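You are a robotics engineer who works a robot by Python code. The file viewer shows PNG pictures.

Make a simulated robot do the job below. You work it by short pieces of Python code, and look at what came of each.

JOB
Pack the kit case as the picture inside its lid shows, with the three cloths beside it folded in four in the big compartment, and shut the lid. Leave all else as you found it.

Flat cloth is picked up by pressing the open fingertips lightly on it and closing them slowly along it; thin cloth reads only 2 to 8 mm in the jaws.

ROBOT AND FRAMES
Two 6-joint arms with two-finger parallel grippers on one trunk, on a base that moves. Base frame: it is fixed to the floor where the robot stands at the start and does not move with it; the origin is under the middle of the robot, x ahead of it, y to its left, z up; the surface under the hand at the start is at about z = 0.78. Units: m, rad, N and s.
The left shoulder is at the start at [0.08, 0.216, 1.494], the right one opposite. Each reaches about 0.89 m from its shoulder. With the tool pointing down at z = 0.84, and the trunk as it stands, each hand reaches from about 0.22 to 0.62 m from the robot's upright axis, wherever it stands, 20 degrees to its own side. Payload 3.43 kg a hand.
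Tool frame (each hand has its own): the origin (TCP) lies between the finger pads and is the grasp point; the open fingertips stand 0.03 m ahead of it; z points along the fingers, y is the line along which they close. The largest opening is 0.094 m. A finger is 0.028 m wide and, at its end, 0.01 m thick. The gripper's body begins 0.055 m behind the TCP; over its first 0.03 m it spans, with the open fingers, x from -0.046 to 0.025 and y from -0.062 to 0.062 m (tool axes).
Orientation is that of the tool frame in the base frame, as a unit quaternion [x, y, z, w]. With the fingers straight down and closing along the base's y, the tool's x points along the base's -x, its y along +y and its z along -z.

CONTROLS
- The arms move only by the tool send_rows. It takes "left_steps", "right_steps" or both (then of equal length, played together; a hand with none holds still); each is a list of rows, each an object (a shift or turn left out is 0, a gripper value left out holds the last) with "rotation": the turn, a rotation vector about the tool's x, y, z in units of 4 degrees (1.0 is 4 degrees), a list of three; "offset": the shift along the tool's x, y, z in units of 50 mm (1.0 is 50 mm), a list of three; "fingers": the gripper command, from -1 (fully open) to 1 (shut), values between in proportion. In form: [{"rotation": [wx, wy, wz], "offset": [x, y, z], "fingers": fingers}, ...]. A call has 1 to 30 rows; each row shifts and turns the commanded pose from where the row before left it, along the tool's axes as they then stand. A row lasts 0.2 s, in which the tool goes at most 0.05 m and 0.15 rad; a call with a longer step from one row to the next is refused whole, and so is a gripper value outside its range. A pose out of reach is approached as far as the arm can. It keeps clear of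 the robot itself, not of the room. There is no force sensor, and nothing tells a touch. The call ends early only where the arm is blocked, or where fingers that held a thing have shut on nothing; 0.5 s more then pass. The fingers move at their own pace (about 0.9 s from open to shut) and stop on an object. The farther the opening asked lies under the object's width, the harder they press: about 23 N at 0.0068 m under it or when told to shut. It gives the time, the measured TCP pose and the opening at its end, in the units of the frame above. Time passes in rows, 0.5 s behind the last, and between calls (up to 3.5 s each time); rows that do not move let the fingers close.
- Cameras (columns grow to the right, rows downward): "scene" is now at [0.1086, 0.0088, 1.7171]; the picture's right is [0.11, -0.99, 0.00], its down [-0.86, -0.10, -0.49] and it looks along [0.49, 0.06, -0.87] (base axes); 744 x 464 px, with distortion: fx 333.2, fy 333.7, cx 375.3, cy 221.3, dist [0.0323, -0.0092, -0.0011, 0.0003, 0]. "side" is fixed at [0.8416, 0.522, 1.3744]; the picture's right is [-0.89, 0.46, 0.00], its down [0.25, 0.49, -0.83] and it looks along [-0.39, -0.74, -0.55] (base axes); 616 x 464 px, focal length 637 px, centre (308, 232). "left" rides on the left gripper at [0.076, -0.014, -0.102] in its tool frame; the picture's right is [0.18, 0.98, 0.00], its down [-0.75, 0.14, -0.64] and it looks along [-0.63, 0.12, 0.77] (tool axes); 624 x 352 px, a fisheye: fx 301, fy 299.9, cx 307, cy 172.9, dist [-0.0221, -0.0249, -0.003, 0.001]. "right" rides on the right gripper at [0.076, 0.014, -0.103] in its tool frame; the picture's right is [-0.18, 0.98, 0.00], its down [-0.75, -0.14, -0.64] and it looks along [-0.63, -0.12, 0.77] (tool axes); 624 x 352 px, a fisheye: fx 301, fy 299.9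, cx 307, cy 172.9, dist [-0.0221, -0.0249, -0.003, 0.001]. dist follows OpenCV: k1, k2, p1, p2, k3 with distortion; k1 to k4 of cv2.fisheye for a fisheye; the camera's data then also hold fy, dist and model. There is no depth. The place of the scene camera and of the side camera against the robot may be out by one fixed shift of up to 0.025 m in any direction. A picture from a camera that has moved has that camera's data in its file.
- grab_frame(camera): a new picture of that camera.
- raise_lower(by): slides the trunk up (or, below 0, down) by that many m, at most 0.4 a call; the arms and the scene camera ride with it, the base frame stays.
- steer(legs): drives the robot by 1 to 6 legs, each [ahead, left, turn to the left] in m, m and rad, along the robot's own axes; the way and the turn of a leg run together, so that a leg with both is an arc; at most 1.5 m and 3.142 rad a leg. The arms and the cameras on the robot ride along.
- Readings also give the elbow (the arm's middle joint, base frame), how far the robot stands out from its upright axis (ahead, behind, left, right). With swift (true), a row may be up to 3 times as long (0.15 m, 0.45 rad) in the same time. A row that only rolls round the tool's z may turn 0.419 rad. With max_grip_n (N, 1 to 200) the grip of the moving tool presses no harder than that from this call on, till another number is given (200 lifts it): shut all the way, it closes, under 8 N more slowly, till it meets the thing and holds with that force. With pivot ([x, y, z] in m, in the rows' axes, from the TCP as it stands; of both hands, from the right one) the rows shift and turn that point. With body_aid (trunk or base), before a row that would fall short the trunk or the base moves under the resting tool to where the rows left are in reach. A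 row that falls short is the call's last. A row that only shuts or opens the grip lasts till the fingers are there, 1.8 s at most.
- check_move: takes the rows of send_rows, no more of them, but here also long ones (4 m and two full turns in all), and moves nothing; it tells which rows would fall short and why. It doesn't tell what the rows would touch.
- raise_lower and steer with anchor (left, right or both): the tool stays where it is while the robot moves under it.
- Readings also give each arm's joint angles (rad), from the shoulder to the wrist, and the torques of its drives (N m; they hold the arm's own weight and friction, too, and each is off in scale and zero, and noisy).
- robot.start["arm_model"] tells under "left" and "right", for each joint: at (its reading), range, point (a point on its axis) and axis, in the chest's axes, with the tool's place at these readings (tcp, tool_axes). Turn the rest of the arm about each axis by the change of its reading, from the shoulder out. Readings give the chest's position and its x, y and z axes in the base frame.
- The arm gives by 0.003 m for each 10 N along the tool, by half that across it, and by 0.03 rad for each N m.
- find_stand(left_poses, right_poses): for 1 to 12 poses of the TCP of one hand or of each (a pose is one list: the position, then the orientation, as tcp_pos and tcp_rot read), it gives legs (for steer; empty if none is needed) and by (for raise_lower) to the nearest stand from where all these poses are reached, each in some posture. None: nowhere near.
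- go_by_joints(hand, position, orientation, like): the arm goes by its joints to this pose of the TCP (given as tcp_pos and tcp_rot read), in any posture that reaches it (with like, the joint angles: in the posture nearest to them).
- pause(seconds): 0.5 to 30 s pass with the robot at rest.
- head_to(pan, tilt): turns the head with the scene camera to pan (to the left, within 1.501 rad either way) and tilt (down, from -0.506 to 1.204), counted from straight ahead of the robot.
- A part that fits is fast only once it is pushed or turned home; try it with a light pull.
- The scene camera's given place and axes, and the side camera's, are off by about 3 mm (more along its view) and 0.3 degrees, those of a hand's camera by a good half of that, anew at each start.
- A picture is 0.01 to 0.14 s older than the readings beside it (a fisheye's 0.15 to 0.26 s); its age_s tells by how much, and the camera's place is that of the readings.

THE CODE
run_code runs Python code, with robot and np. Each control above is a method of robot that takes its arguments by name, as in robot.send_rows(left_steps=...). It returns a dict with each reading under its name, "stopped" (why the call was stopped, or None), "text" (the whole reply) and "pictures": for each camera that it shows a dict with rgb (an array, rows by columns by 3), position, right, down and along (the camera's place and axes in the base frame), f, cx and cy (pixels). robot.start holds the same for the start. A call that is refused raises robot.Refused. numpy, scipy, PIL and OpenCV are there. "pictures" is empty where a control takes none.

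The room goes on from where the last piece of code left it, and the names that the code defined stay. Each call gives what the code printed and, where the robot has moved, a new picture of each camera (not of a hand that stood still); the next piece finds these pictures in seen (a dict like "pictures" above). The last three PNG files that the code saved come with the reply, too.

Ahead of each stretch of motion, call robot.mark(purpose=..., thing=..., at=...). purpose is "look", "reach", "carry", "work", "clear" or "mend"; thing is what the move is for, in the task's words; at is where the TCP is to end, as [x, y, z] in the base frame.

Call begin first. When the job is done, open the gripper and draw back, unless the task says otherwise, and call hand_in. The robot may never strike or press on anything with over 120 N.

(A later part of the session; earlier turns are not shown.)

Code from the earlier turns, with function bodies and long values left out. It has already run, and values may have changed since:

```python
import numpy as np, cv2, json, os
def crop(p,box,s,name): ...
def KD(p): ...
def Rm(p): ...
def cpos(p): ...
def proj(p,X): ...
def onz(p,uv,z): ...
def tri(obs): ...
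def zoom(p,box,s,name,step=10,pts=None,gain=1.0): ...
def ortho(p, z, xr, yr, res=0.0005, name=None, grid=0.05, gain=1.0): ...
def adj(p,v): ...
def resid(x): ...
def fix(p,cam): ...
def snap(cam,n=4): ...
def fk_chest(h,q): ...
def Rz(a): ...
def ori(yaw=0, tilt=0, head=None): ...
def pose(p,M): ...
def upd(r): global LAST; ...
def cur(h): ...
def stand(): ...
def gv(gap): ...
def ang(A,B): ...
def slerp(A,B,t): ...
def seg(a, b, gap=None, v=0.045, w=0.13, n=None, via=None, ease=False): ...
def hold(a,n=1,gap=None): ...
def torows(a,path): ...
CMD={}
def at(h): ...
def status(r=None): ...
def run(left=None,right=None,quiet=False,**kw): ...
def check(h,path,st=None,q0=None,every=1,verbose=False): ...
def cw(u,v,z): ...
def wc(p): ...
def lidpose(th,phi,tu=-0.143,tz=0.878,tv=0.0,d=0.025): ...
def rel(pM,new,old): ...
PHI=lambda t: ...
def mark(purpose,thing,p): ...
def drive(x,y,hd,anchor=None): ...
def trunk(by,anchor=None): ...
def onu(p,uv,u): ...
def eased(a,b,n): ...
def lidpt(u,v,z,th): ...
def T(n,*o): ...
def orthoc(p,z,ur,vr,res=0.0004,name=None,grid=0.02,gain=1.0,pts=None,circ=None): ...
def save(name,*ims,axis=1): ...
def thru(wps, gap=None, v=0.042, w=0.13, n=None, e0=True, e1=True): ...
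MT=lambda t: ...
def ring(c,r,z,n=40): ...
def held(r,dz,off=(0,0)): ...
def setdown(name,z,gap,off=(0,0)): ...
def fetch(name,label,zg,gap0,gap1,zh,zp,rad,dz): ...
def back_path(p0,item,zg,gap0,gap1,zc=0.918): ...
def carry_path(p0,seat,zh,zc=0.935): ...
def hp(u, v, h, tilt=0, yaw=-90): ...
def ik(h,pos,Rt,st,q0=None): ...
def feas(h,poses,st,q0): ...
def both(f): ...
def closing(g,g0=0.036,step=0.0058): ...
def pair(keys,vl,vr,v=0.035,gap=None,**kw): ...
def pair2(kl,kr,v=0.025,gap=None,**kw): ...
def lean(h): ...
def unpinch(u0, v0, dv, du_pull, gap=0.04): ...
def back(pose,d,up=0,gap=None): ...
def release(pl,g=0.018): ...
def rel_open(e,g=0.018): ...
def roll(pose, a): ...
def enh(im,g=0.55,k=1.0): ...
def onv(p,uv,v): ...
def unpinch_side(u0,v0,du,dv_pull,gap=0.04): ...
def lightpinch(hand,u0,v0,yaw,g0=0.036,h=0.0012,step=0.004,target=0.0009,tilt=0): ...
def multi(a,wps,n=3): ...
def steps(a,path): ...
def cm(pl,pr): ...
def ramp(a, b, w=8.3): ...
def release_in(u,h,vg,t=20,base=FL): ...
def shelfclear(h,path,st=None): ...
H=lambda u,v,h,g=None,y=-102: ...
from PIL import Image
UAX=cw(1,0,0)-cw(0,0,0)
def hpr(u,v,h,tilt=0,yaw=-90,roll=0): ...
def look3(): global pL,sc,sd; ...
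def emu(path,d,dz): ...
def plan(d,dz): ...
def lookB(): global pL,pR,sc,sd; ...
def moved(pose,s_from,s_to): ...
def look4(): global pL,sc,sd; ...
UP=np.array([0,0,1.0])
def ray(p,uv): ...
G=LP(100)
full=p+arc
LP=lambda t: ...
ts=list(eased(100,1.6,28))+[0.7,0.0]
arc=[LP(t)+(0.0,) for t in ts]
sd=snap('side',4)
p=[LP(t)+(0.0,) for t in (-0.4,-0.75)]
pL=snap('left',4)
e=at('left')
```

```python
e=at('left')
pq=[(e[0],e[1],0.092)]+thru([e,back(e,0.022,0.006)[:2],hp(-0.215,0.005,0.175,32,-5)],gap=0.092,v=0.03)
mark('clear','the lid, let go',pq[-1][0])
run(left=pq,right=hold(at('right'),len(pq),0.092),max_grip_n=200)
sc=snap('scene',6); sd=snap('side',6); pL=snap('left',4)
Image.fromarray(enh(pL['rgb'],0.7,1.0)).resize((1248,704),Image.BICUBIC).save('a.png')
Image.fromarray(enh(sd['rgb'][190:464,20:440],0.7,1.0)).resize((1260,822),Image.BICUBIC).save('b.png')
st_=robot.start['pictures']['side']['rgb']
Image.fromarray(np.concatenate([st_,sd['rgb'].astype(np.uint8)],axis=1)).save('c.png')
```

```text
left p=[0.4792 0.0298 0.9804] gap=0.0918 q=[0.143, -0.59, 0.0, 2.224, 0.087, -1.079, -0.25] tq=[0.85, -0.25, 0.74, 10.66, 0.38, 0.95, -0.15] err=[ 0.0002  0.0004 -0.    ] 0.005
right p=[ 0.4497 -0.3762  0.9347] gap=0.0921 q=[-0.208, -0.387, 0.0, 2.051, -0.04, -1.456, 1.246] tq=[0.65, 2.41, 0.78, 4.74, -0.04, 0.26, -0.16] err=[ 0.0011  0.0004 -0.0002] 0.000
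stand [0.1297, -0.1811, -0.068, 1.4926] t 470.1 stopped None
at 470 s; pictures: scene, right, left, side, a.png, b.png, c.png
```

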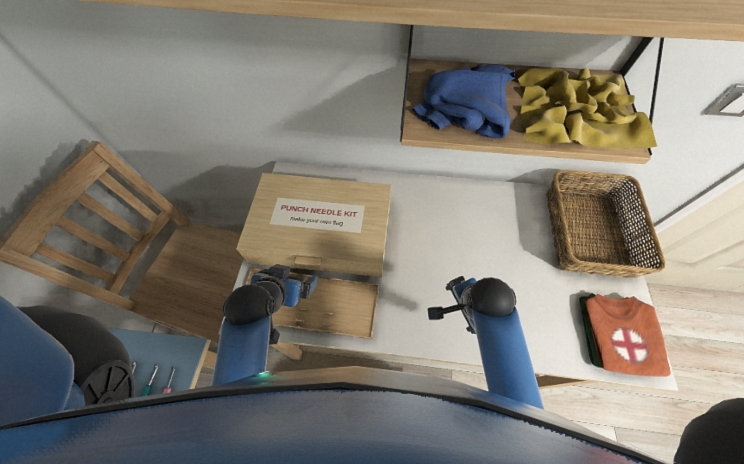

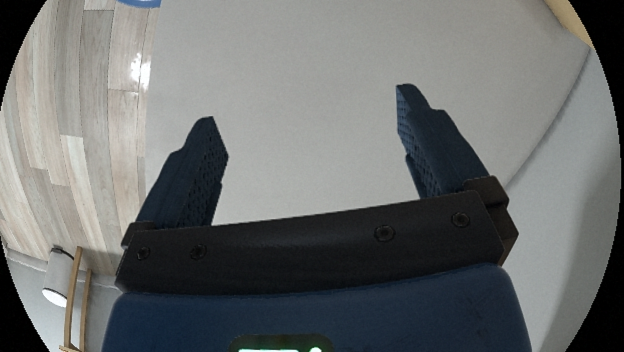

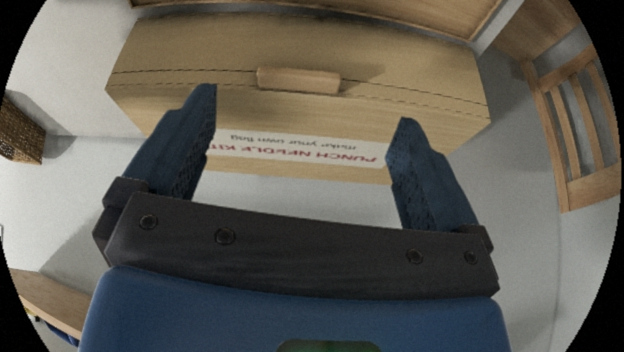

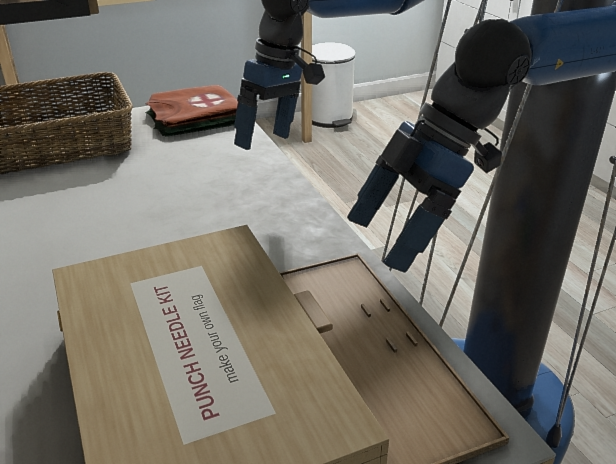

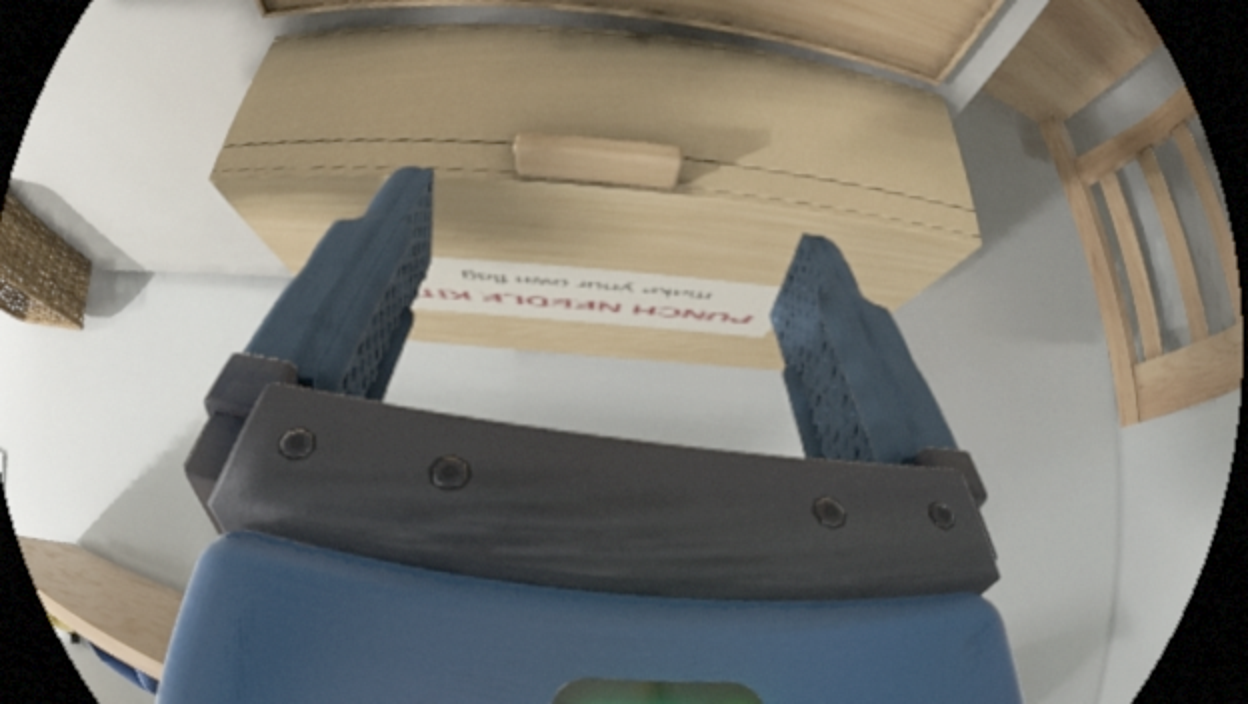

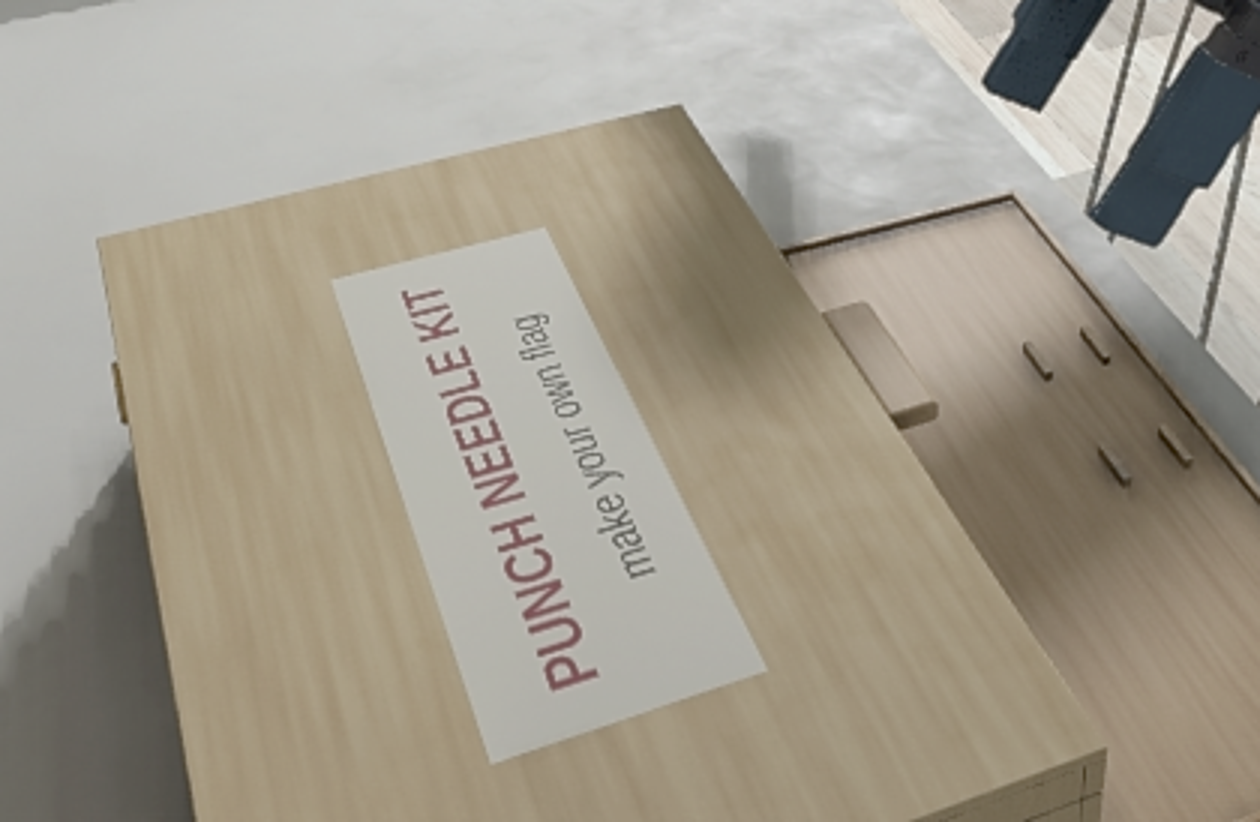

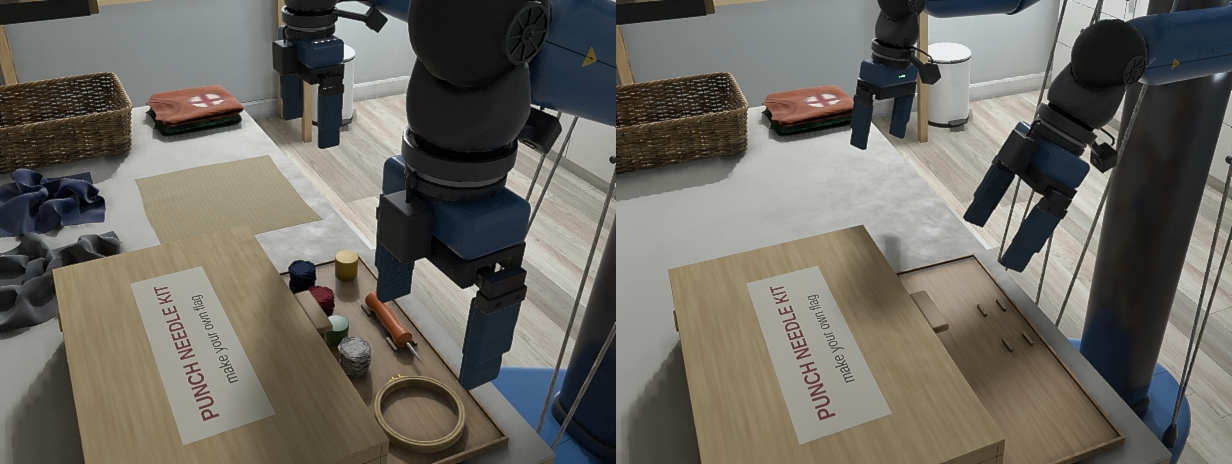

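Request:
hand_in()

```text
Handed in.
```

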